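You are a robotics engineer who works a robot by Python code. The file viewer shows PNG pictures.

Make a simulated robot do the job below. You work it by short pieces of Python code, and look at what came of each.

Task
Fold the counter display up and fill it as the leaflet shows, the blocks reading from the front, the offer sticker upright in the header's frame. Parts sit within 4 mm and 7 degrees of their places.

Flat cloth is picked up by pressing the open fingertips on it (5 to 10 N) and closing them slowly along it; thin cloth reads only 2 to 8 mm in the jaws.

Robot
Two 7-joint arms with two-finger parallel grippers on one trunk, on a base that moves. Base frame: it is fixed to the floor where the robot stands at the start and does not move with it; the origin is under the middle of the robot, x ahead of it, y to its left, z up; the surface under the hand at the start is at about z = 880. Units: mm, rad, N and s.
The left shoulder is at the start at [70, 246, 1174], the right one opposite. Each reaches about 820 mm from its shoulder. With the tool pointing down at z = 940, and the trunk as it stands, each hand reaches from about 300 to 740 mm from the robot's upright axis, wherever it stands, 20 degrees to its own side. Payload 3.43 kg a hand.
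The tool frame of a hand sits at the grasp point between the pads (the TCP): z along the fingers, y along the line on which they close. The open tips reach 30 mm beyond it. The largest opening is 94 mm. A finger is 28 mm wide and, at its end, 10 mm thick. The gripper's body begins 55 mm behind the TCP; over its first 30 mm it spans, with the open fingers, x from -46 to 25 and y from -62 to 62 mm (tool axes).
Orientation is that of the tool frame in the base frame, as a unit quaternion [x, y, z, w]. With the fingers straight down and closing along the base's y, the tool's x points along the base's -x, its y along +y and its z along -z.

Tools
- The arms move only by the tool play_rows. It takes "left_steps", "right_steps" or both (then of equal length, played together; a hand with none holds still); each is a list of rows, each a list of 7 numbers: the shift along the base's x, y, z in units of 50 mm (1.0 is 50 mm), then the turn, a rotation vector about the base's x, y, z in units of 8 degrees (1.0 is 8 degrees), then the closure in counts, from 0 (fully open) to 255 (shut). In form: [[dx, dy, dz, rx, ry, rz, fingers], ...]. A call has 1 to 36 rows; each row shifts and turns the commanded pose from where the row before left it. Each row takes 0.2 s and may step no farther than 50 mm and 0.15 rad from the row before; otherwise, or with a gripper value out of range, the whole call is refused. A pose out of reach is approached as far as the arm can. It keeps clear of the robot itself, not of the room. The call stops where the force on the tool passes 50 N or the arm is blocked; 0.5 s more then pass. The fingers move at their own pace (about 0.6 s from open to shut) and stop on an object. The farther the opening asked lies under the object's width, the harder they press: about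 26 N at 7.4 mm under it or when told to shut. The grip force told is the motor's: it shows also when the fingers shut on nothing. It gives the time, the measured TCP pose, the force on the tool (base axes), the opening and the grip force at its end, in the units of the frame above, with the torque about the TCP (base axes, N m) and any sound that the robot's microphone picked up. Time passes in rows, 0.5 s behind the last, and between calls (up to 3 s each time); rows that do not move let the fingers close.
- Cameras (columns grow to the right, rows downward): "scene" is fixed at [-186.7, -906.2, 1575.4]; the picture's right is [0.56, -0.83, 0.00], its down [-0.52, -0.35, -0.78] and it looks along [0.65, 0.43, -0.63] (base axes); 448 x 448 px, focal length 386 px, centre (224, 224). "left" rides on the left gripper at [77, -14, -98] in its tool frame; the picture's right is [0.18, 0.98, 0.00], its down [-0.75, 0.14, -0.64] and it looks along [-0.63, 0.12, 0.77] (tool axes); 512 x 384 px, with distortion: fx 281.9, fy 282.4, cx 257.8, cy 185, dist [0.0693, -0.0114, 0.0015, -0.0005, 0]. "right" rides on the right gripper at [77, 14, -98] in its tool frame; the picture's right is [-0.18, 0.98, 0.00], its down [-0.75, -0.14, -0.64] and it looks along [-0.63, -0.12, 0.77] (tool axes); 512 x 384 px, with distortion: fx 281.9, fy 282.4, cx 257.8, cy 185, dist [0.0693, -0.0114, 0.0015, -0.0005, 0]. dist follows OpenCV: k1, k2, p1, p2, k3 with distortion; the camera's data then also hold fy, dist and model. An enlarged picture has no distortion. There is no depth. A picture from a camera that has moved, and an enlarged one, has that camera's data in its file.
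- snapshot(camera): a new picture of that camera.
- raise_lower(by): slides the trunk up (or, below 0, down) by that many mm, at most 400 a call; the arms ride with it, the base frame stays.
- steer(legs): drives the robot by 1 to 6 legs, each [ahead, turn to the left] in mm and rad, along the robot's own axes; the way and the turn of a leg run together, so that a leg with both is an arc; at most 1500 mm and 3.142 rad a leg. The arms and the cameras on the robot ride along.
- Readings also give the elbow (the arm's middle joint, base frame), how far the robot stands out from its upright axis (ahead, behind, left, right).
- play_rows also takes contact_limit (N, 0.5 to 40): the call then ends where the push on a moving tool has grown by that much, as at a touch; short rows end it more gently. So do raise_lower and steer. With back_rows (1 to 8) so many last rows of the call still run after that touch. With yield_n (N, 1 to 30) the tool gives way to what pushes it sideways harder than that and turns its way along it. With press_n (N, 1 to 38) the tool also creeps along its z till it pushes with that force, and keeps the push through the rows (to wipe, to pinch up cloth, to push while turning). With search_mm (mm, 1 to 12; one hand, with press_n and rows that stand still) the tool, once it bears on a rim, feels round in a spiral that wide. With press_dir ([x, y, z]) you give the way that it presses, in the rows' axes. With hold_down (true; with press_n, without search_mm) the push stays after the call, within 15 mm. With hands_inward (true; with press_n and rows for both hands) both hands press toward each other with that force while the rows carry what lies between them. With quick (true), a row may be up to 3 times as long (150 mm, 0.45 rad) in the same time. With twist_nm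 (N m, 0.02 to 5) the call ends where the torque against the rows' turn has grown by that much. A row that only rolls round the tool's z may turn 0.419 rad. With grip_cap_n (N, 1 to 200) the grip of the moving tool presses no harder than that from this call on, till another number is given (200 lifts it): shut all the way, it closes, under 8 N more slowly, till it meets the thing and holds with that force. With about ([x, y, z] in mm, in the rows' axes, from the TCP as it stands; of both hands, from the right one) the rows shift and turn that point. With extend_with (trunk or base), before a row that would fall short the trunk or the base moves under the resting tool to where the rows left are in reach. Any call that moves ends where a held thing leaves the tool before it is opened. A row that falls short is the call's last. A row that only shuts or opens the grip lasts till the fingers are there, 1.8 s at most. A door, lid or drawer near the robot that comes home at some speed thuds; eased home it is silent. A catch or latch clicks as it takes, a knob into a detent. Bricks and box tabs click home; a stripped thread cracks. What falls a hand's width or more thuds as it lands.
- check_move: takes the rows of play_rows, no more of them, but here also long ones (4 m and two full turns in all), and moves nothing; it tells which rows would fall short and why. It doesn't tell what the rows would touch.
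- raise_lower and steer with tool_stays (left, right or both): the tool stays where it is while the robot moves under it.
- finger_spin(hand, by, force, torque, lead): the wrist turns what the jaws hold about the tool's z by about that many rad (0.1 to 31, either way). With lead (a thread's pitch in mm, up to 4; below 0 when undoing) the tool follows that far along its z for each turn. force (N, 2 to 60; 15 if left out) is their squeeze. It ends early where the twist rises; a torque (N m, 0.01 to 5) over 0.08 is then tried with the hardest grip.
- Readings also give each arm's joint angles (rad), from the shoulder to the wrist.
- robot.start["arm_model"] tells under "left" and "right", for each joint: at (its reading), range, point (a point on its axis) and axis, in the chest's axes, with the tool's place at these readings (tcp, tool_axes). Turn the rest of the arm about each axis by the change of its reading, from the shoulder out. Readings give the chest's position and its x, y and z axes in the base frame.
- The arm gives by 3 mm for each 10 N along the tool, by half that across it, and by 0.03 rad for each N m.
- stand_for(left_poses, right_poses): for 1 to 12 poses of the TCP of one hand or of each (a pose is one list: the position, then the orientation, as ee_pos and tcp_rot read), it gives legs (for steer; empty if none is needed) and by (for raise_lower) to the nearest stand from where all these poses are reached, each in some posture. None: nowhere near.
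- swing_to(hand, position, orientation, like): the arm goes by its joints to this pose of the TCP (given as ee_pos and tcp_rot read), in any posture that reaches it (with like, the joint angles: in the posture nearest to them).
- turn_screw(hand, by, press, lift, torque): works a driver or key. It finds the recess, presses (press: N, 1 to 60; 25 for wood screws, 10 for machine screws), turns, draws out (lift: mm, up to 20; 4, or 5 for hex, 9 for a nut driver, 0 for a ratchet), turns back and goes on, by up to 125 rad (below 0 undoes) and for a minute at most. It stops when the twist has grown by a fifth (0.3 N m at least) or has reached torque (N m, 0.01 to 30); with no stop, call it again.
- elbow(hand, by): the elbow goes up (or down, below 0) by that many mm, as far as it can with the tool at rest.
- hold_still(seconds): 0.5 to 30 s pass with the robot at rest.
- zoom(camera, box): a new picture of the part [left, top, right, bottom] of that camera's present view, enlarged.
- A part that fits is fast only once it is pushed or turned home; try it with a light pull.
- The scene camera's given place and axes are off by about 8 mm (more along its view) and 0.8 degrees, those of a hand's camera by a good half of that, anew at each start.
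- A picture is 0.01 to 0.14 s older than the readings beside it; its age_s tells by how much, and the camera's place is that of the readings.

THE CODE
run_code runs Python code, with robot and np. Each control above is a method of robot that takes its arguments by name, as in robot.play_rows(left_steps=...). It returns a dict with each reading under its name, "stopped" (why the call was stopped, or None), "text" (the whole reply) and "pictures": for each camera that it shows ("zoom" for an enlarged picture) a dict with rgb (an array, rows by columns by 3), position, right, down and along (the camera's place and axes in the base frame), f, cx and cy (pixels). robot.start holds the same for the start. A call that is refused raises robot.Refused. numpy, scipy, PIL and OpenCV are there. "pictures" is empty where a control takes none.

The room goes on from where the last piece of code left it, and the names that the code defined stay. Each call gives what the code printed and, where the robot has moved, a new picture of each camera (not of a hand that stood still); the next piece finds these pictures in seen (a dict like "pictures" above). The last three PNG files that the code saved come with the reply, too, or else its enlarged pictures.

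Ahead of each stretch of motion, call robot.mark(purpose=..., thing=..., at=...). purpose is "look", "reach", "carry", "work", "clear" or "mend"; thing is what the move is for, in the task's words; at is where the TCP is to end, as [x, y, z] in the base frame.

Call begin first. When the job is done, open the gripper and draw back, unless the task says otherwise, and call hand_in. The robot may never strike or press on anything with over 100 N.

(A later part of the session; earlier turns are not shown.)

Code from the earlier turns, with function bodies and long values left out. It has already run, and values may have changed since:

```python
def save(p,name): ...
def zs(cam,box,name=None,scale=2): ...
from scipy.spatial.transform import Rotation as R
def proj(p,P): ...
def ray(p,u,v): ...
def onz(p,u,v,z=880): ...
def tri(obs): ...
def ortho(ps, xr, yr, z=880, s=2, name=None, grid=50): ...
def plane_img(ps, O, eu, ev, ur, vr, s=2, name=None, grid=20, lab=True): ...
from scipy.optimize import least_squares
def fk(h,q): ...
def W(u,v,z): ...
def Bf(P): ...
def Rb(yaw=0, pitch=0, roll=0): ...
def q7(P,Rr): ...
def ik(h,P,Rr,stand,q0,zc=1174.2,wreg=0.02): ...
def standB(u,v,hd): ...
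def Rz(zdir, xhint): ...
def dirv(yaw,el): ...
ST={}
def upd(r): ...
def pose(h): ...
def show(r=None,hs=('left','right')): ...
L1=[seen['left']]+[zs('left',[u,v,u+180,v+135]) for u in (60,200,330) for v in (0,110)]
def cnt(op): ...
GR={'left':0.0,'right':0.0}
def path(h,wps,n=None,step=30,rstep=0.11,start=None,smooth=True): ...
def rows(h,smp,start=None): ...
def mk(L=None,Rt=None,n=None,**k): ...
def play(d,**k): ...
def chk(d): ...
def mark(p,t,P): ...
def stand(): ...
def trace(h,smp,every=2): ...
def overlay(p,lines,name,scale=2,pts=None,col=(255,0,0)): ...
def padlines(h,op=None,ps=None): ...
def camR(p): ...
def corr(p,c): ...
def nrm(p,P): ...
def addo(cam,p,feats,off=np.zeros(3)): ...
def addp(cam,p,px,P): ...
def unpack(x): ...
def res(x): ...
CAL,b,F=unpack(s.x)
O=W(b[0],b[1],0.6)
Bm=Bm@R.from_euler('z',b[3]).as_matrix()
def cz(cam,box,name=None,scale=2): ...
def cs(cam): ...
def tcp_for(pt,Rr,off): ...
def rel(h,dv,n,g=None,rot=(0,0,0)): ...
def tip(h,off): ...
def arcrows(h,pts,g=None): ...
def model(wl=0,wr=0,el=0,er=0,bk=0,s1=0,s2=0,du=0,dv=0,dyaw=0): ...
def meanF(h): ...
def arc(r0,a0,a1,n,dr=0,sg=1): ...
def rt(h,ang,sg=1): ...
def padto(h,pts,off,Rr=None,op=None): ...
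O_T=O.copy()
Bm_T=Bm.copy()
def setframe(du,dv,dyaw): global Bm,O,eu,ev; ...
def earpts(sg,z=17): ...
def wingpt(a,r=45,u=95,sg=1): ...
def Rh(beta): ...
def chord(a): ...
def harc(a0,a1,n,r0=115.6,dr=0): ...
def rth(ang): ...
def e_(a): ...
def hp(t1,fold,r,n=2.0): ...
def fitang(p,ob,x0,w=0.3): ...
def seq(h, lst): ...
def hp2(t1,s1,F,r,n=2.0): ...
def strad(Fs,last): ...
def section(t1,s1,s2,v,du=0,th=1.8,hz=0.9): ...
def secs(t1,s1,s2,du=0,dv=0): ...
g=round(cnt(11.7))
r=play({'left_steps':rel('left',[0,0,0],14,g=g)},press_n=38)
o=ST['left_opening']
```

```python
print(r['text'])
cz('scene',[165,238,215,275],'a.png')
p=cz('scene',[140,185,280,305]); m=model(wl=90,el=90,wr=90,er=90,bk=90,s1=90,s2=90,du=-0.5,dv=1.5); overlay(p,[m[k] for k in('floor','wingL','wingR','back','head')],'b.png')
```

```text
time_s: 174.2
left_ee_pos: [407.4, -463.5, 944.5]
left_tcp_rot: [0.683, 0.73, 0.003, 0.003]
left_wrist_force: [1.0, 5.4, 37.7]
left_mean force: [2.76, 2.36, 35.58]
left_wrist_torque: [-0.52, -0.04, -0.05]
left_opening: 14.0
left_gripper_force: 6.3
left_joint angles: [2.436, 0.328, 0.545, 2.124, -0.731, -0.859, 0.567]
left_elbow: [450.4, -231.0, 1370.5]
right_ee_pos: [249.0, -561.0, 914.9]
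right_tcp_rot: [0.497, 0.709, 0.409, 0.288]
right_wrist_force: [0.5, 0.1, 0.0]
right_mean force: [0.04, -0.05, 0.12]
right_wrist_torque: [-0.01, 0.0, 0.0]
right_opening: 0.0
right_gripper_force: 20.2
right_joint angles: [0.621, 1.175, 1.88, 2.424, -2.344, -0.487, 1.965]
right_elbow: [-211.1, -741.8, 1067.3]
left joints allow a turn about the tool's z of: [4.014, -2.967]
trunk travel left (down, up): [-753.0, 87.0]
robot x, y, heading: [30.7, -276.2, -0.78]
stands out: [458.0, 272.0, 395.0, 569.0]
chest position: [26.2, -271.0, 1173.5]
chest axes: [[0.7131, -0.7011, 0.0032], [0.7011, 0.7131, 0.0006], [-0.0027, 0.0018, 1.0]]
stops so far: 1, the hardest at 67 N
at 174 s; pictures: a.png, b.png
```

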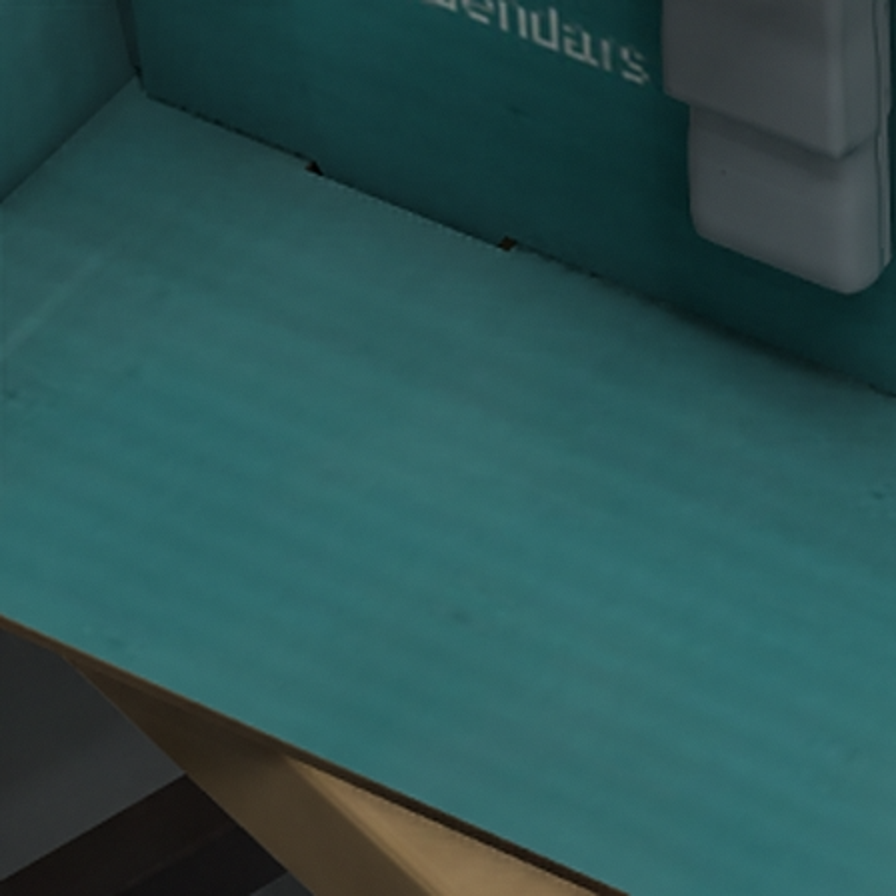

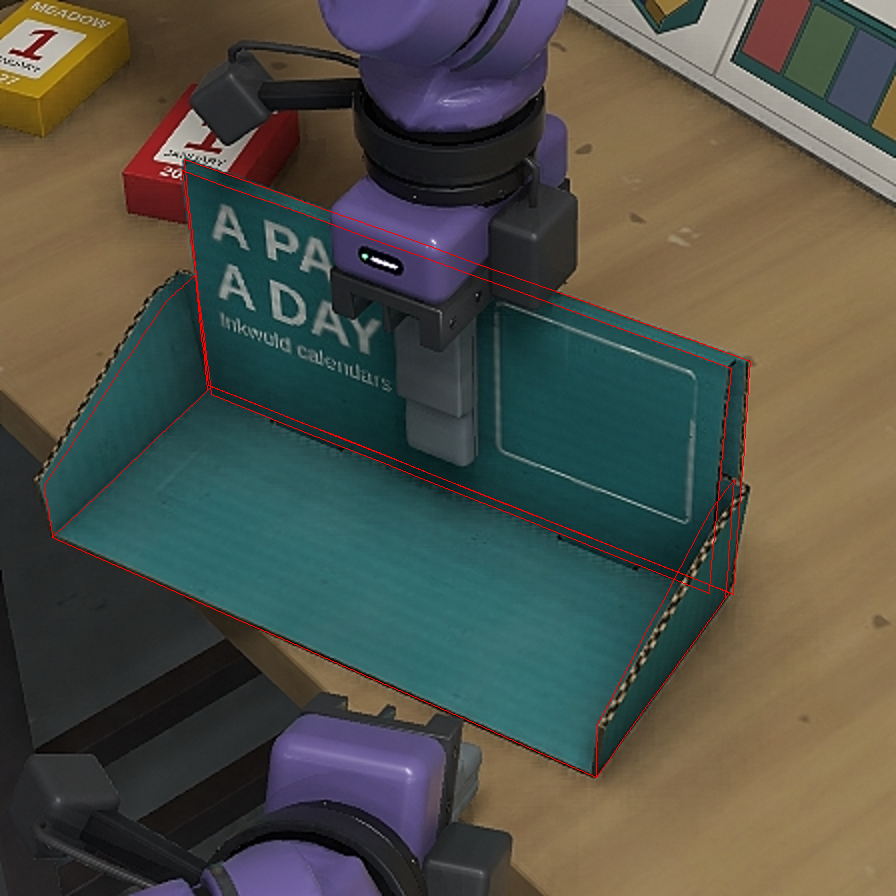

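```python
mark('work','seat the header tabs in the slots',W(105,0,68))
r=play({'left_steps':rel('left',[0,0,15],6)+rel('left',[0,0,0],2)}); o=ST['left_opening']; print(tip('left',[0,-o/2,30]),tip('left',[0,o/2,30]),meanF('left')); print(r['text'][-200:])
cz('right',[290,30,380,150],'a.png')
cz('scene',[165,238,245,288],'b.png')
pz=cz('scene',[245,222,265,242],'c.png')
```

```text
t 176.0 stopped: None | ['left_mean force: [-0.35, 0.19, 4.42]', 'right_mean force: [-0.3, 0.11, -0.16]']
left uvz [105.8  -0.9  64.7] z [ 0.  0. -1.] x [0. 1. 0.] F [-0.9  1.   2.6] T [-0.44  0.08 -0.08] op 14.0 g 6.4 q [ 2.45  0.34  0.54  2.13 -0.72 -0.86  0.56]
[98.78 -0.84 34.7 ] [112.78  -0.87  34.7 ] [-0.34  0.21  4.42]
68.0]
chest position: [28.0, -273.6, 1171.8]
chest axes: [[0.713, -0.7012, 0.0002], [0.7012, 0.713, 0.0002], [-0.0003, 0.0, 1.0]]
heard: click, click, click, click
stops so far: 1, the hardest at 67 N
at 176 s; pictures: scene, a.png, b.png, c.png
```

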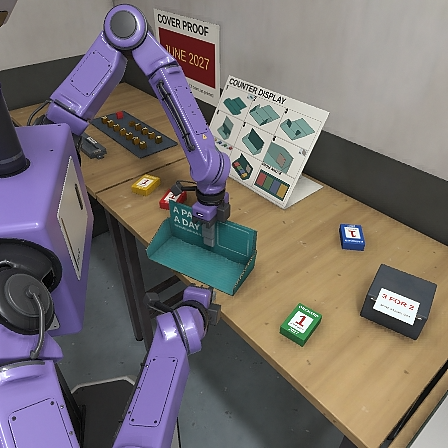

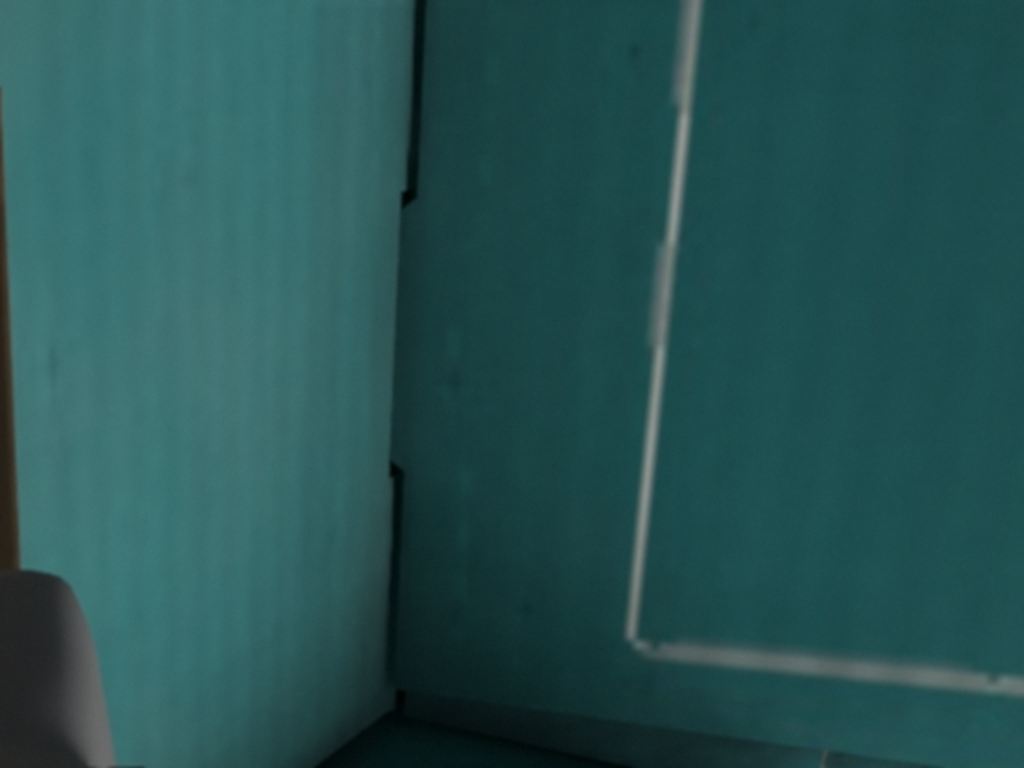

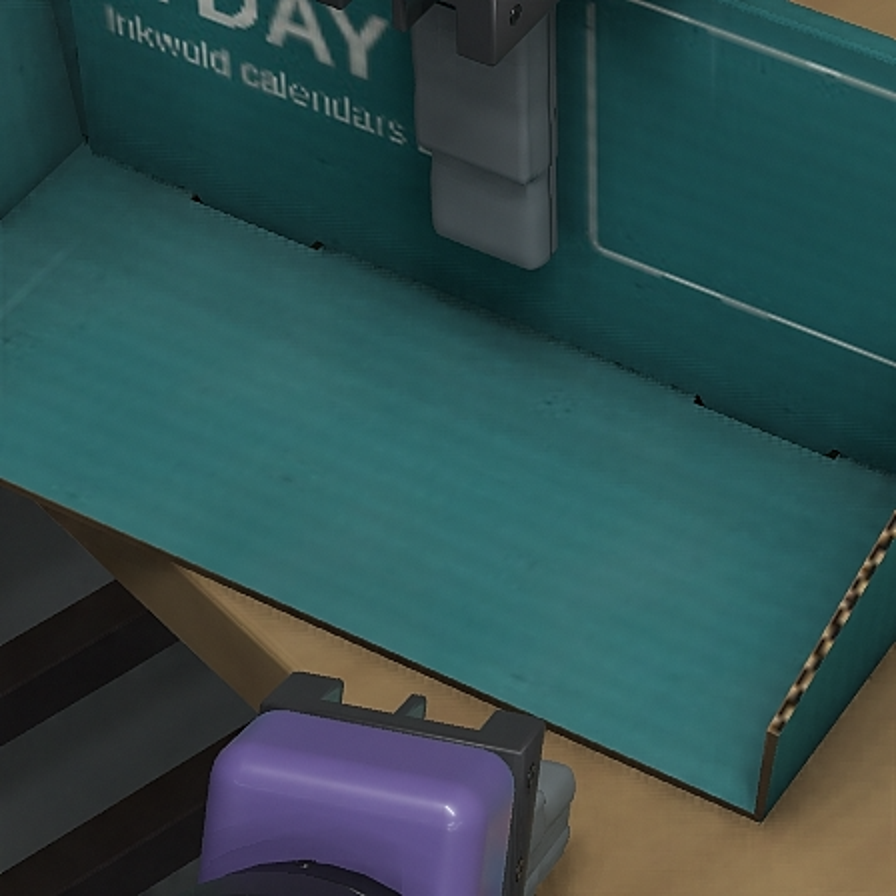

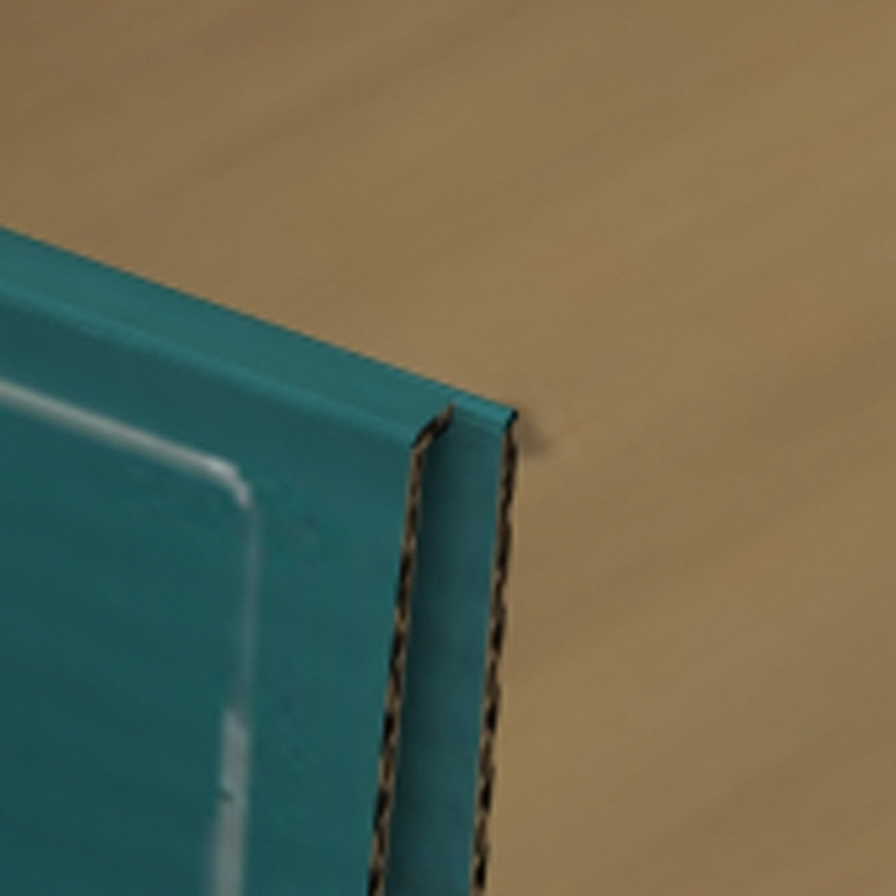

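```python
def TB(P): return (np.asarray(P,float)-O_T)@Bm_T
def WT(u,v,z): return O_T+Bm_T@np.array([u,v,z],float)
pd=cz('scene',[355,258,440,343],'a.png')
print(pd['rgb'].shape)
L1c=[corr(x,CAL['left']) for x in L1]
overlay(L1c[1],[],'b.png'); overlay(L1c[2],[],'c.png')
```

```text
(448, 448, 3)
at 176 s; pictures: a.png, b.png, c.png
```

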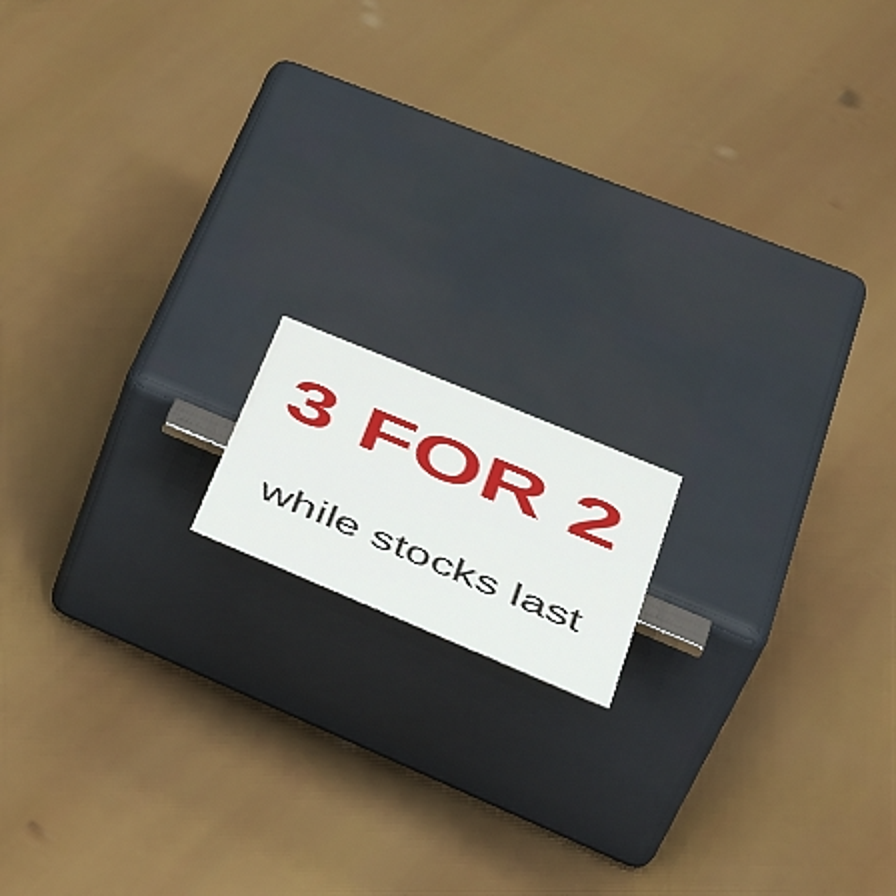

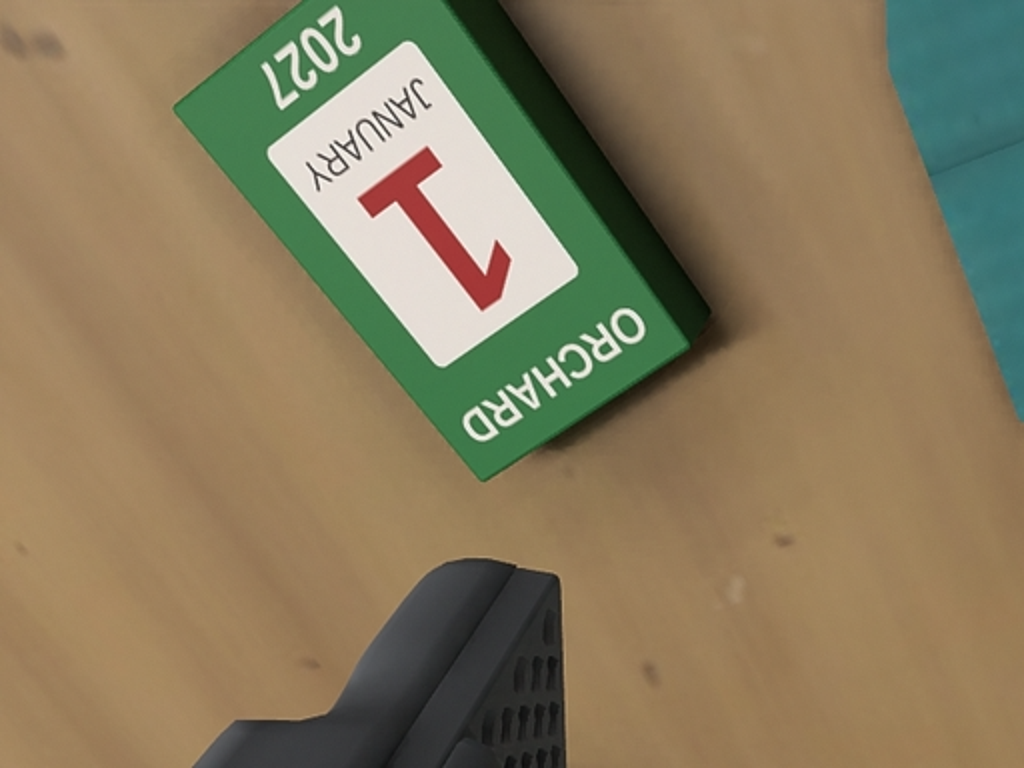

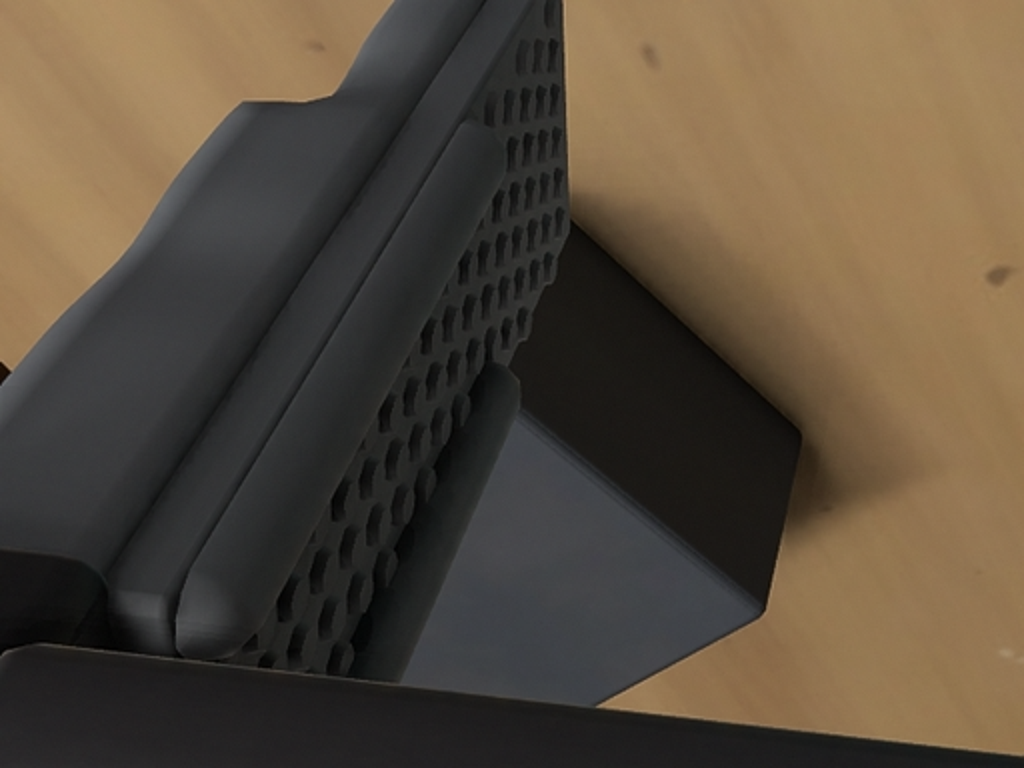

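```python
def boxpts(x):
    c,s=np.cos(x[2]),np.sin(x[2]); f=lambda a,b,z: WT(x[0]+c*a-s*b,x[1]+s*a+c*b,z)
    w,d,h=x[3:6]
    return [f(0,w/2,0),f(0,-w/2,0),f(0,w/2,h),f(0,-w/2,h),f(d,w/2,h),f(d,-w/2,h)],f
px=np.array([(48,610),(648,872),(130,378),(770,642),(277,55),(872,281)])/2
def fr(x):
    P,f=boxpts(x); out=list((proj(pd,np.array(P))-px).ravel())
    out+=list((proj(L1c[2],np.array([f(x[4],x[3]/2,0),f(x[4],x[3]/2,x[5])]))-np.array([(803,435),(765,610)])/2).ravel())
    return out
s=least_squares(fr,[220,-390,0.25,110,90,70]); xd=s.x; print(np.round(xd,2),np.degrees(xd[2]),np.round(s.fun,1))
hD=xd[5]
for nm,q in (('TL',(283,316)),('TR',(682,476)),('BR',(609,708)),('BL',(191,529)),('barL',(166,422)),('barR',(703,647))):
    P=TB(onz(pd,q[0]/2,q[1]/2,O_T[2]+hD+0.5)); c,s_=np.cos(xd[2]),np.sin(xd[2]); dd=P[:2]-xd[:2]
    print(nm,np.round(P,1),np.round([c*dd[0]+s_*dd[1],-s_*dd[0]+c*dd[1]],1))
```

```text
[ 2.2041e+02 -3.9639e+02  2.9000e-01  1.1923e+02  1.0655e+02  7.2780e+01] 16.59768950281222 [ 0.5 -0.4 -0.1  0.9  0.2 -0.4  0.3  0.2 -0.7  1.5 -0.8  0.2  1.1 -0.9
  0.4  2.4]
TL [ 240.2 -350.4   73.3] [32.1 38.4]
TR [ 262.  -423.3   73.3] [ 32.2 -37.7]
BR [ 200.3 -441.5   73.3] [-32.1 -37.5]
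BL [ 178.7 -368.5   73.3] [-32.   38.7]
barL [ 198.2 -350.5   73.3] [-8.2 50.3]
barR [ 226.4 -446.    73.3] [ -8.4 -49.2]
at 176 s; pictures: none, as the robot has not moved
```

```python
O_B=O.copy(); Bm_B=Bm.copy()
O=O_T.copy(); Bm=Bm_T.copy(); eu,ev=Bm[:,0].copy(),Bm[:,1].copy()
show()
hd=xd[2]; fD=np.array([np.cos(hd),np.sin(hd),0]); lD=np.array([-np.sin(hd),np.cos(hd),0])
def WD(a,b,z): return W(*(np.array([xd[0],xd[1],z])+a*fD+b*lD))
Rpick=Rz(fD,lD)
print(np.round(Bm.T@Rpick.as_matrix(),2))
Ppick=WD(-18-30,0.5,73.0)
Pl,Rl=pose('left')
wL=[(Pl+[0,0,4],Rl,None),(W(110.8,-1,69),Rh(0),None),(W(110.8,-1,66),Rh(0),None)]
wR=[(W(-30,-200,100),Rz(dirv(30,22),[-0.5,0.86,0]),15),(W(50,-380,110),Rz(dirv(20,8),[-0.3,0.95,0]),28),(WD(-95,0.5,76),Rpick,28)]
d=mk(L=wL,Rt=wR,step=28); chk(d); chk(mk(Rt=wR+[(Ppick,Rpick,28)])); trace('right',path('right',wR+[(Ppick,Rpick,28)]),2)
```

```text
left uvz [88.2 32.9 64.7] z [ 0.  0. -1.] x [-0.33  0.94  0.  ] F [-1.2  0.6  2.6] T [-0.44 -0.07 -0.08] op 14.0 g 6.4 q [ 2.45  0.34  0.54  2.13 -0.72 -0.86  0.56]
right uvz [ -38.6 -103.9   33. ] z [ 0.708  0.497 -0.501] x [-0.57  0.82  0.  ] F [0.2 0.1 0. ] T [0.   0.   0.02] op 0.0 g 20.5 q [ 0.62  1.18  1.88  2.43 -2.34 -0.49  1.96]
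[[-0.29 -0.    0.96]
 [ 0.96 -0.    0.29]
 [ 0.    1.    0.  ]]
15 rows: every row is in reach
16 rows: every row is in reach
0 [ -39. -127.   55.] err 0.0 marg 0.07 [ 0.69  1.27  1.88  2.45 -2.24 -0.41  1.9 ] elb [-452. -404.  209.] d 271
2 [ -36. -173.   91.] err 0.0 marg 0.07 [ 0.86  1.42  1.83  2.44 -1.89 -0.25  1.59] elb [-477. -406.  250.] d 273
4 [ -23. -223.  102.] err 0.0 marg 0.17 [ 0.81  1.47  1.91  2.34 -1.09 -0.17  0.79] elb [-488. -404.  260.] d 301
6 [  -2. -279.  107.] err 0.0 marg 0.33 [ 0.69  1.45  2.06  2.18 -0.39 -0.25  0.14] elb [-486. -404.  253.] d 344
8 [  23. -334.  109.] err 0.0 marg 0.53 [ 0.74  1.38  2.04  1.99 -0.07 -0.35 -0.1 ] elb [-471. -407.  241.] d 392
10 [  50. -380.  110.] err 0.0 marg 0.57 [ 0.82  1.29  2.    1.8   0.11 -0.44 -0.22] elb [-448. -410.  228.] d 437
12 [  94. -417.   89.] err 0.0 marg 0.60 [ 0.86  1.1   1.96  1.51  0.26 -0.56 -0.34] elb [-400. -407.  198.] d 496
14 [ 145. -419.   74.] err 0.0 marg 0.64 [ 0.91  0.9   1.92  1.28  0.35 -0.6  -0.43] elb [-347. -396.  176.] d 536
15 [ 174. -410.   73.] err 0.0 marg 0.69 [ 0.97  0.81  1.88  1.19  0.35 -0.6  -0.44] elb [-319. -389.  174.] d 551
at 176 s; pictures: scene
```

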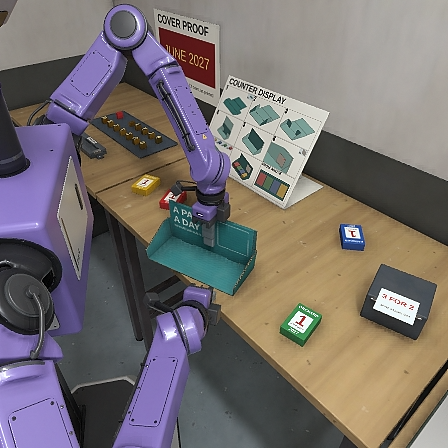

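```python
mark('carry','display (square it to the table); right hand to the sticker',W(110.8,-1,66))
r=play(d)
mark('clear','display',W(110.8,-1,66))
r=play({'left_steps':rel('left',[0,0,0],3,g=round(cnt(32)))}); print(r['text'][-150:])
p=cz('scene',[150,190,290,320]); m=model(wl=90,el=90,wr=90,er=90,bk=90,s1=90,s2=90,du=5,dv=0); overlay(p,[m[k] for k in('floor','wingL','wingR','back','head')],'a.png')
pr_=cz('right',[120,0,420,225],'b.png')
```

```text
t 179.9 stopped: None | []
left uvz [111.2  -0.9  65.7] z [-0.003 -0.    -1.   ] x [ 0.  1. -0.] F [0.  1.  2.7] T [-0.29  0.01 -0.05] op 14.2 g 5.9 q [ 2.31  0.35  0.65  1.97 -0.73 -1.    0.26]
right uvz [ 129.9 -424.9   75.9] z [ 0.958  0.287 -0.002] x [-0.29  0.96  0.  ] F [-0.4 -0.3 -0.1] T [-0.02 -0.01  0.02] op 28.1 g 0.0 q [ 0.71  0.89  2.22  1.33  0.03 -0.61 -0.23]
t 180.9 stopped: None | ['left_mean force: [0.54, 0.34, 3.98]', 'right_mean force: [0.05, 0.25, -0.35]']
left uvz [111.3  -0.9  66.1] z [-0.003 -0.    -1.   ] x [ 0.  1. -0.] F [ 0.7 -0.3  4. ] T [ 0.07  0.04 -0.03] op 31.8 g 0.1 q [ 2.31  0.35  0.65  1.97 -0.73 -1.    0.26]
 [28.6, -273.4, 1173.6]
chest axes: [[0.7131, -0.7011, 0.0002], [0.7011, 0.7131, 0.0001], [-0.0002, 0.0001, 1.0]]
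stops so far: 1, the hardest at 67 N
at 181 s; pictures: scene, right, left, a.png, b.png
```

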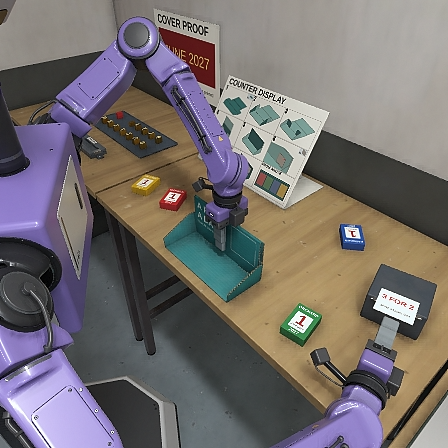

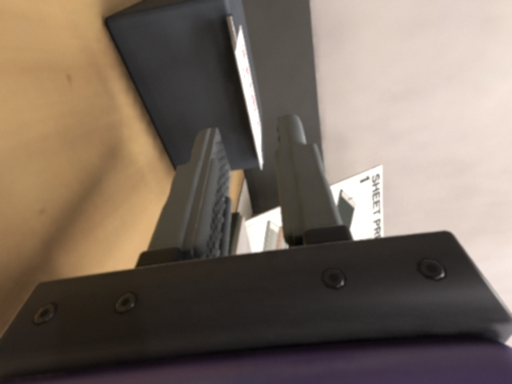

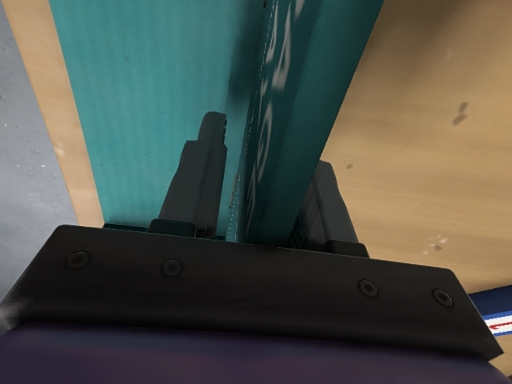

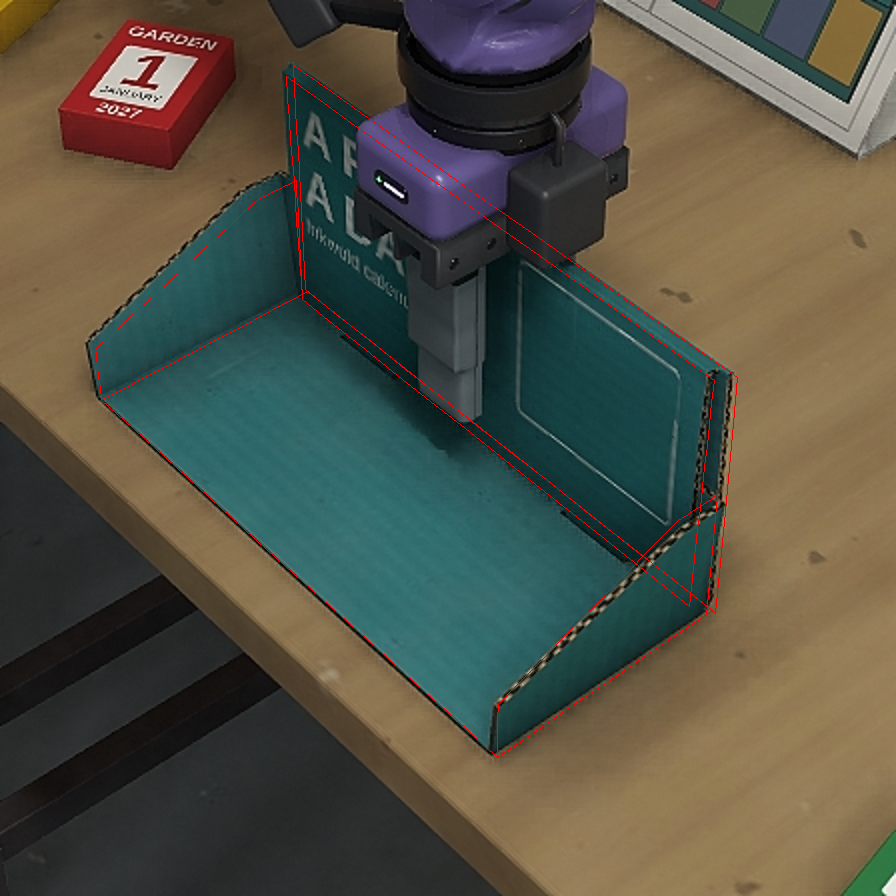

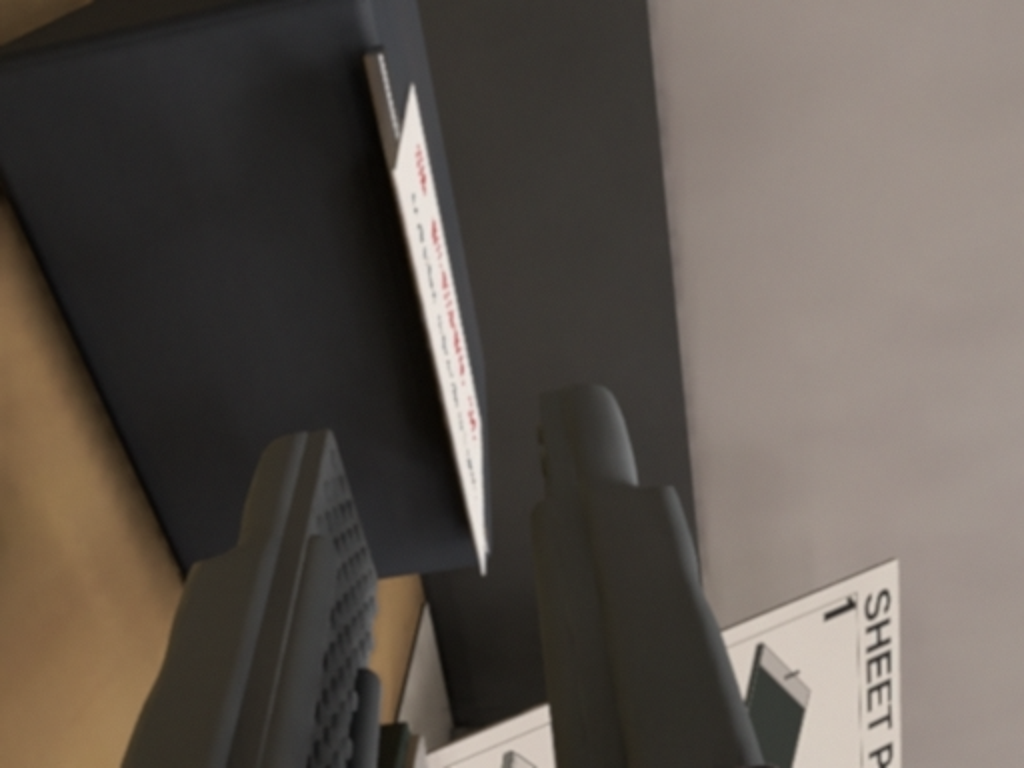

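```python
for nm,a,b_ in (('BL',(394,171),(191,529)),('BR',(484,575),(609,708)),('TL',(412,83),(283,316))):
    X,e=tri([(pr_,a[0]/2,a[1]/2),(pd,b_[0]/2,b_[1]/2)]); P=Bf(X); dd=P[:2]-xd[:2]
    print(nm,np.round(P,1),e,np.round([dd@fD[:2],dd@lD[:2]],1))
pf=cz('right',[185,95,315,195]); overlay(pf,padlines('right'),'a.png')
# hand-over candidates
def handover(C,yaw,el,roll):
    # z of right hand; adhesive normal n = -y_right
    z=dirv(yaw,-el); x0=np.array([-np.sin(np.radians(yaw)),np.cos(np.radians(yaw)),0])
    Rr=Rz(z,x0)*R.from_euler('z',roll,degrees=True); M=Rr.as_matrix()
    # left: z opposite, +y_left = adhesive side
    zl=-M[:,2]; yl=-M[:,1]; Rl=R.from_matrix(np.stack([np.cross(yl,zl),yl,zl],1))
    Cw=W(*C); return (Cw-M[:,2]*(32-14+30),Rr),(Cw-zl*(32-12+30),Rl)
qR0=np.array(ST['right_joint angles']); qL0=np.array(ST['left_joint angles'])
for C,yaw,el,roll in [((60,-180,200),70,20,0),((60,-180,200),70,30,-45),((60,-180,220),80,35,-90),((40,-150,230),70,40,-60),((60,-200,250),50,45,-30),((20,-150,220),60,30,-30)]:
    (Pr,Rr),(Pl,Rl)=handover(C,yaw,el,roll)
    q,e,m,pts=ik('right',Pr,Rr,stand(),qR0); ql,el_,ml,ptl=ik('left',Pl,Rl,stand(),qL0)
    print(C,yaw,el,roll,'| R e%.1f m%.2f'%(e,m),np.round(q,2),'wr',np.round(Bf(pts[5])),'el',np.round(Bf(pts[3])),'rot %.0f'%np.degrees((Rr*Rpick.inv()).magnitude()))
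    print('     L e%.1f m%.2f'%(el_,ml),np.round(ql,2),'wr',np.round(Bf(ptl[5])),'x',np.round(Bm.T@Rl.as_matrix()[:,0],2),'rot %.0f'%np.degrees((Rl*Rh(-15).inv()).magnitude()))
```

```text
BL [ 176.8 -369.3   75.3] [np.float64(0.2), np.float64(0.2)] [-34.1  38.5]
BR [ 198.1 -442.    75.5] [np.float64(0.1), np.float64(0.1)] [-34.4 -37.3]
TL [ 238.1 -351.8   75.3] [np.float64(0.7), np.float64(0.7)] [29.7 37.7]
(60, -180, 200) 70 20 0 | R e0.0 m0.79 [ 1.05  0.92  1.78  1.56  0.58 -1.44  0.02] wr [ -17. -390.  119.] el [-342. -403.  200.] rot 57
     L e0.0 m0.51 [ 1.91  0.81  1.16  2.   -0.21 -0.33  0.44] wr [137.  32. 282.] x [-0.94  0.34  0.  ] rot 106
(60, -180, 200) 70 30 -45 | R e0.0 m0.74 [ 0.94  0.85  1.83  1.51  0.71 -1.54 -0.81] wr [ -11. -374.   81.] el [-333. -391.  175.] rot 65
     L e0.0 m0.54 [ 2.04  0.73  1.13  1.97 -0.49 -0.45  0.12] wr [131.  15. 320.] x [-0.54  0.57 -0.61] rot 73
(60, -180, 220) 80 35 -90 | R e0.0 m0.71 [ 0.97  0.72  1.86  1.36  0.8  -1.78 -1.35] wr [  26. -372.   83.] el [-299. -378.  166.] rot 93
     L e0.0 m0.47 [ 2.21  0.69  1.09  2.05 -0.94 -0.43 -0.02] wr [ 94.  14. 358.] x [ 0.1   0.56 -0.82] rot 59
(40, -150, 230) 70 40 -60 | R e0.0 m0.71 [ 0.87  0.85  1.85  1.66  0.82 -1.5  -1.21] wr [ -22. -321.   77.] el [-341. -387.  162.] rot 73
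     L e0.0 m0.48 [ 2.23  0.74  1.13  2.03 -0.58 -0.67  0.22] wr [103.  23. 384.] x [-0.28  0.69 -0.66] rot 59
(60, -200, 250) 50 45 -30 | R e0.0 m0.71 [ 0.85  0.94  1.86  1.75  1.04 -1.36 -1.08] wr [ -48. -329.   82.] el [-365. -395.  172.] rot 56
     L e0.0 m0.82 [ 2.12  0.42  1.2   1.49 -0.09 -1.17  0.35] wr [169. -70. 420.] x [-0.44  0.83 -0.35] rot 61
(20, -150, 220) 60 30 -30 | R e0.0 m0.61 [ 0.87  1.08  1.82  1.91  0.75 -1.22 -0.92] wr [ -83. -328.  101.] el [-396. -405.  195.] rot 54
     L e0.0 m0.49 [ 2.09  0.79  1.15  2.02 -0.27 -0.62  0.22] wr [124.  30. 340.] x [-0.62  0.65 -0.43] rot 77
at 181 s; pictures: a.png
```

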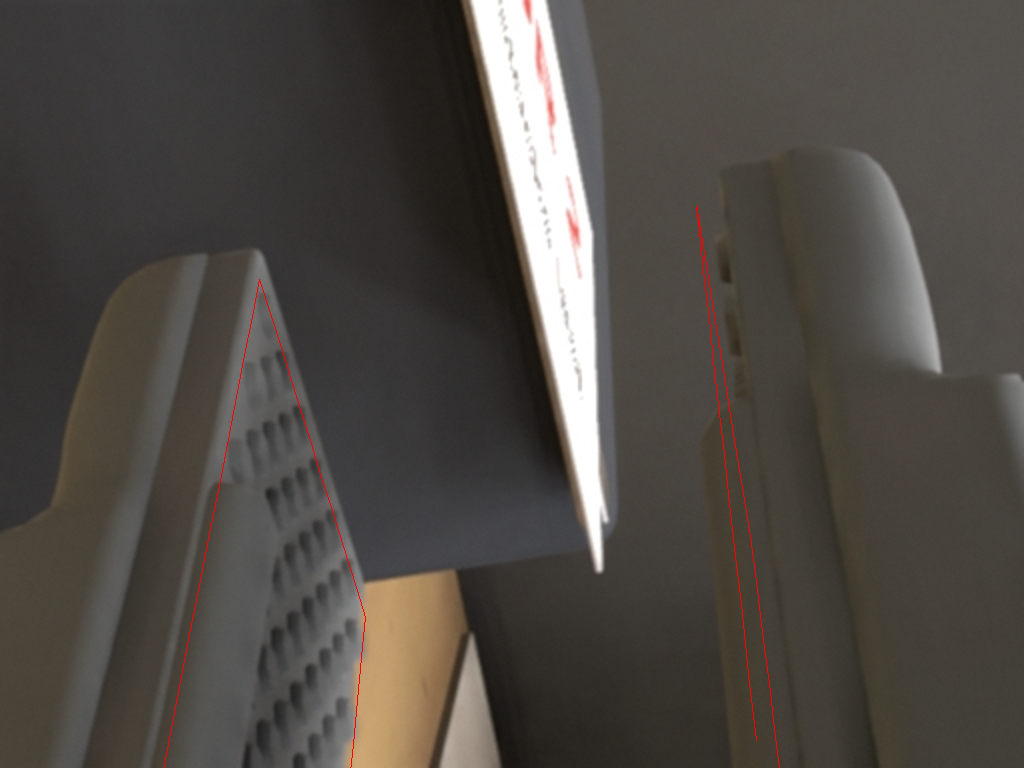

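```python
Ppick=WD(-50.2,0.6,74.8)
mark('reach','offer sticker',Ppick)
d=mk(L=[(W(110.8,-1,175),Rh(0),32)],Rt=[(WD(-70,0.6,74.8),Rpick,20),(Ppick,Rpick,14)],n=6)
r=play(d); print(Bf(pose('right')[0]),Bf(Ppick))
pf=cz('right',[185,75,315,175],'a.png')
p=cz('scene',[150,190,290,320]); m=model(wl=85,el=90,wr=85,er=90,bk=90,s1=90,s2=90,du=5,dv=1); overlay(p,[m[k] for k in('floor','wingL','wingR','back','head')],'b.png')
```

```text
t 182.7 stopped: None | []
left uvz [110.3   1.1 172.9] z [-0.003 -0.    -1.   ] x [ 0.  1. -0.] F [-0.2 -0.1 -0.2] T [-0.01 -0.   -0.01] op 31.8 g 0.1 q [ 2.52  0.44  0.74  1.96 -0.46 -1.28  0.25]
right uvz [ 171.9 -406.1   75. ] z [0.959 0.284 0.002] x [-0.28  0.96 -0.  ] F [0.  0.6 0.6] T [0.05 0.   0.03] op 13.8 g 0.1 q [ 0.8   0.77  2.16  1.22 -0.01 -0.58 -0.23]
[ 171.93842191 -406.12824206   75.        ] [ 172.12749286 -410.15619974   74.8       ]
at 183 s; pictures: scene, right, left, a.png, b.png
```

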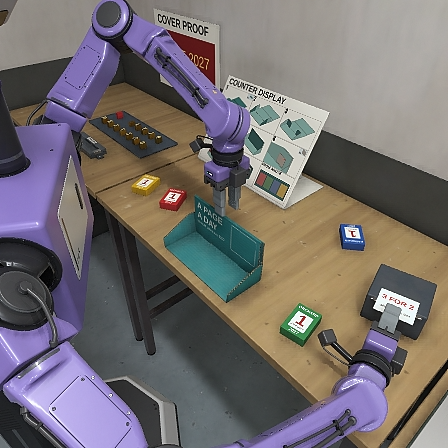

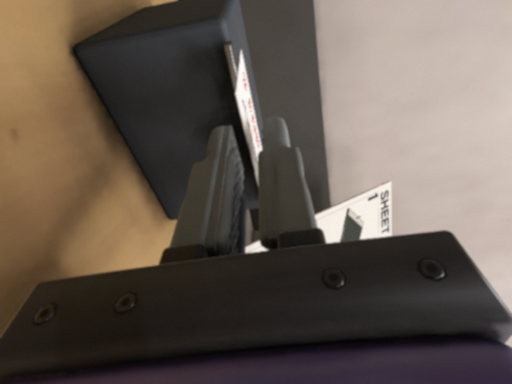

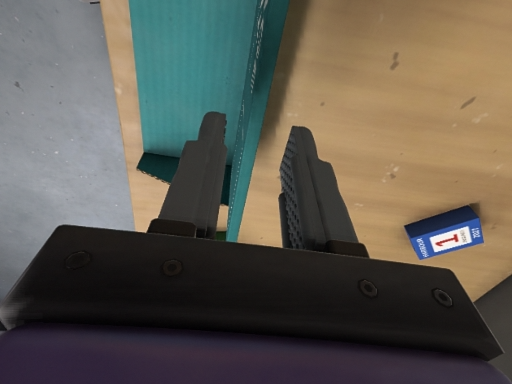

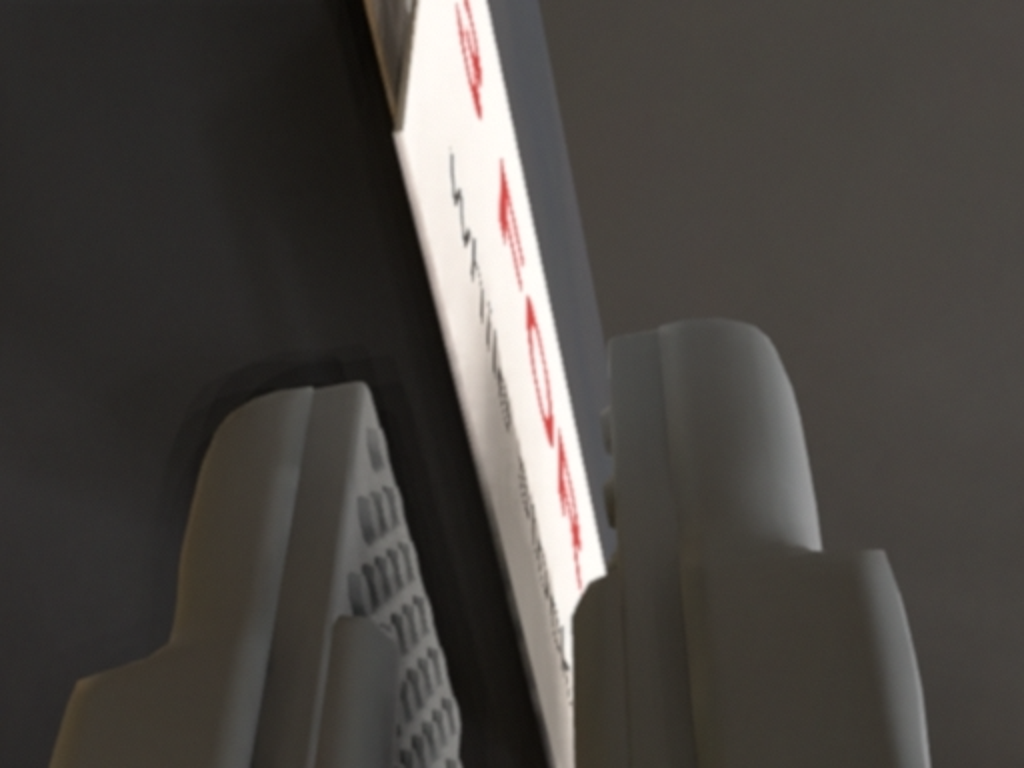

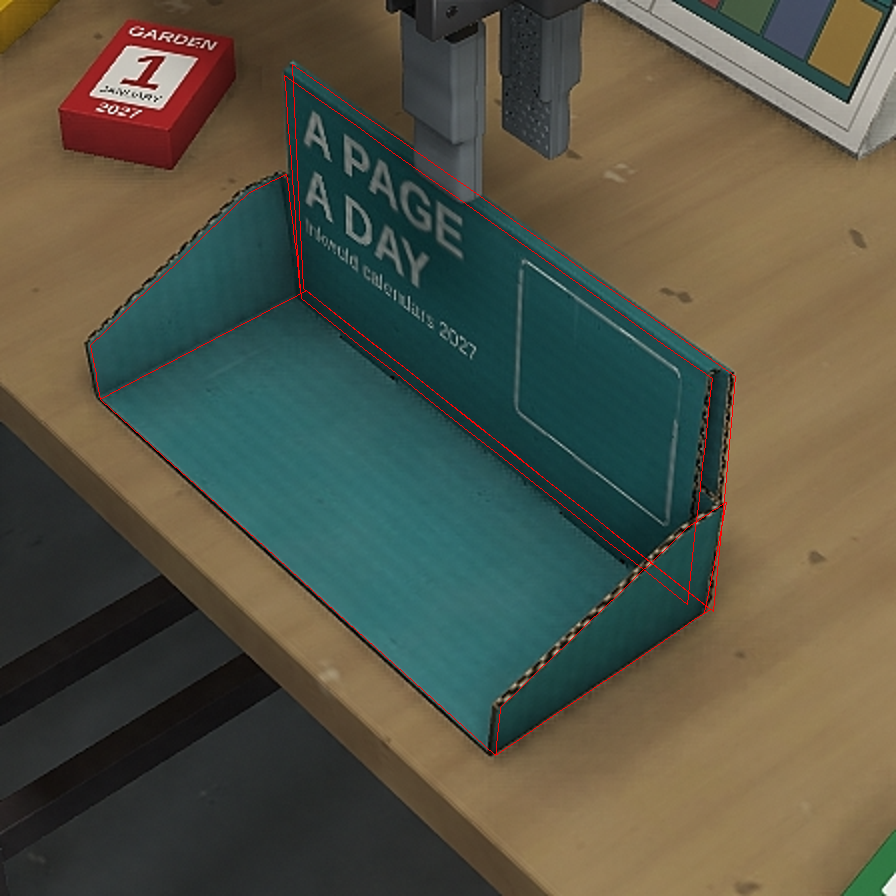

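```python
mark('carry','offer sticker',WD(-90,4,82))
r=play({'right_steps':[[0,0,0,0,0,0,255]]*4}); print(meanF('right'))
Pgrip=pose('right')
pg=cz('scene',[355,258,440,343],'a.png')
w=-fD*12+np.array([0,0,3.])
r=play({'right_steps':rel('right',w,4)+rel('right',[0,0,0],2)},contact_limit=10); print(r['text'][-200:])
pg2=cz('scene',[355,258,440,343],'b.png'); cz('right',[150,20,350,190],'c.png')
```

```text
t 183.8 stopped: None | ['left_mean force: [-0.34, 0.07, 0.21]', 'right_mean force: [-0.38, 0.48, 0.31]']
right uvz [ 171.6 -406.2   75. ] z [0.959 0.284 0.002] x [-0.28  0.96 -0.  ] F [-0.5  0.6  0.2] T [-0.01 -0.03  0.01] op 0.0 g 24.5 q [ 0.8   0.77  2.16  1.22 -0.01 -0.58 -0.23]
[-0.49  0.36  0.31]
t 185.2 stopped: None | ['left_mean force: [-0.41, -0.42, 0.08]', 'right_mean force: [-0.04, 0.41, 0.14]']
right uvz [ 159.8 -411.    76.7] z [0.959 0.283 0.001] x [-0.28  0.96 -0.  ] F [-0.   0.1 -0.1] T [-0.01 -0.   -0.01] op 0.0 g 24.5 q [ 0.78  0.82  2.17  1.27  0.   -0.58 -0.23]
ands out: [715.0, 272.0, 424.0, 516.0]
chest position: [29.3, -274.4, 1173.1]
chest axes: [[0.713, -0.7012, -0.0001], [0.7012, 0.713, 0.0001], [0.0, -0.0002, 1.0]]
stops so far: 1, the hardest at 67 N
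at 185 s; pictures: scene, right, a.png, b.png, c.png
```

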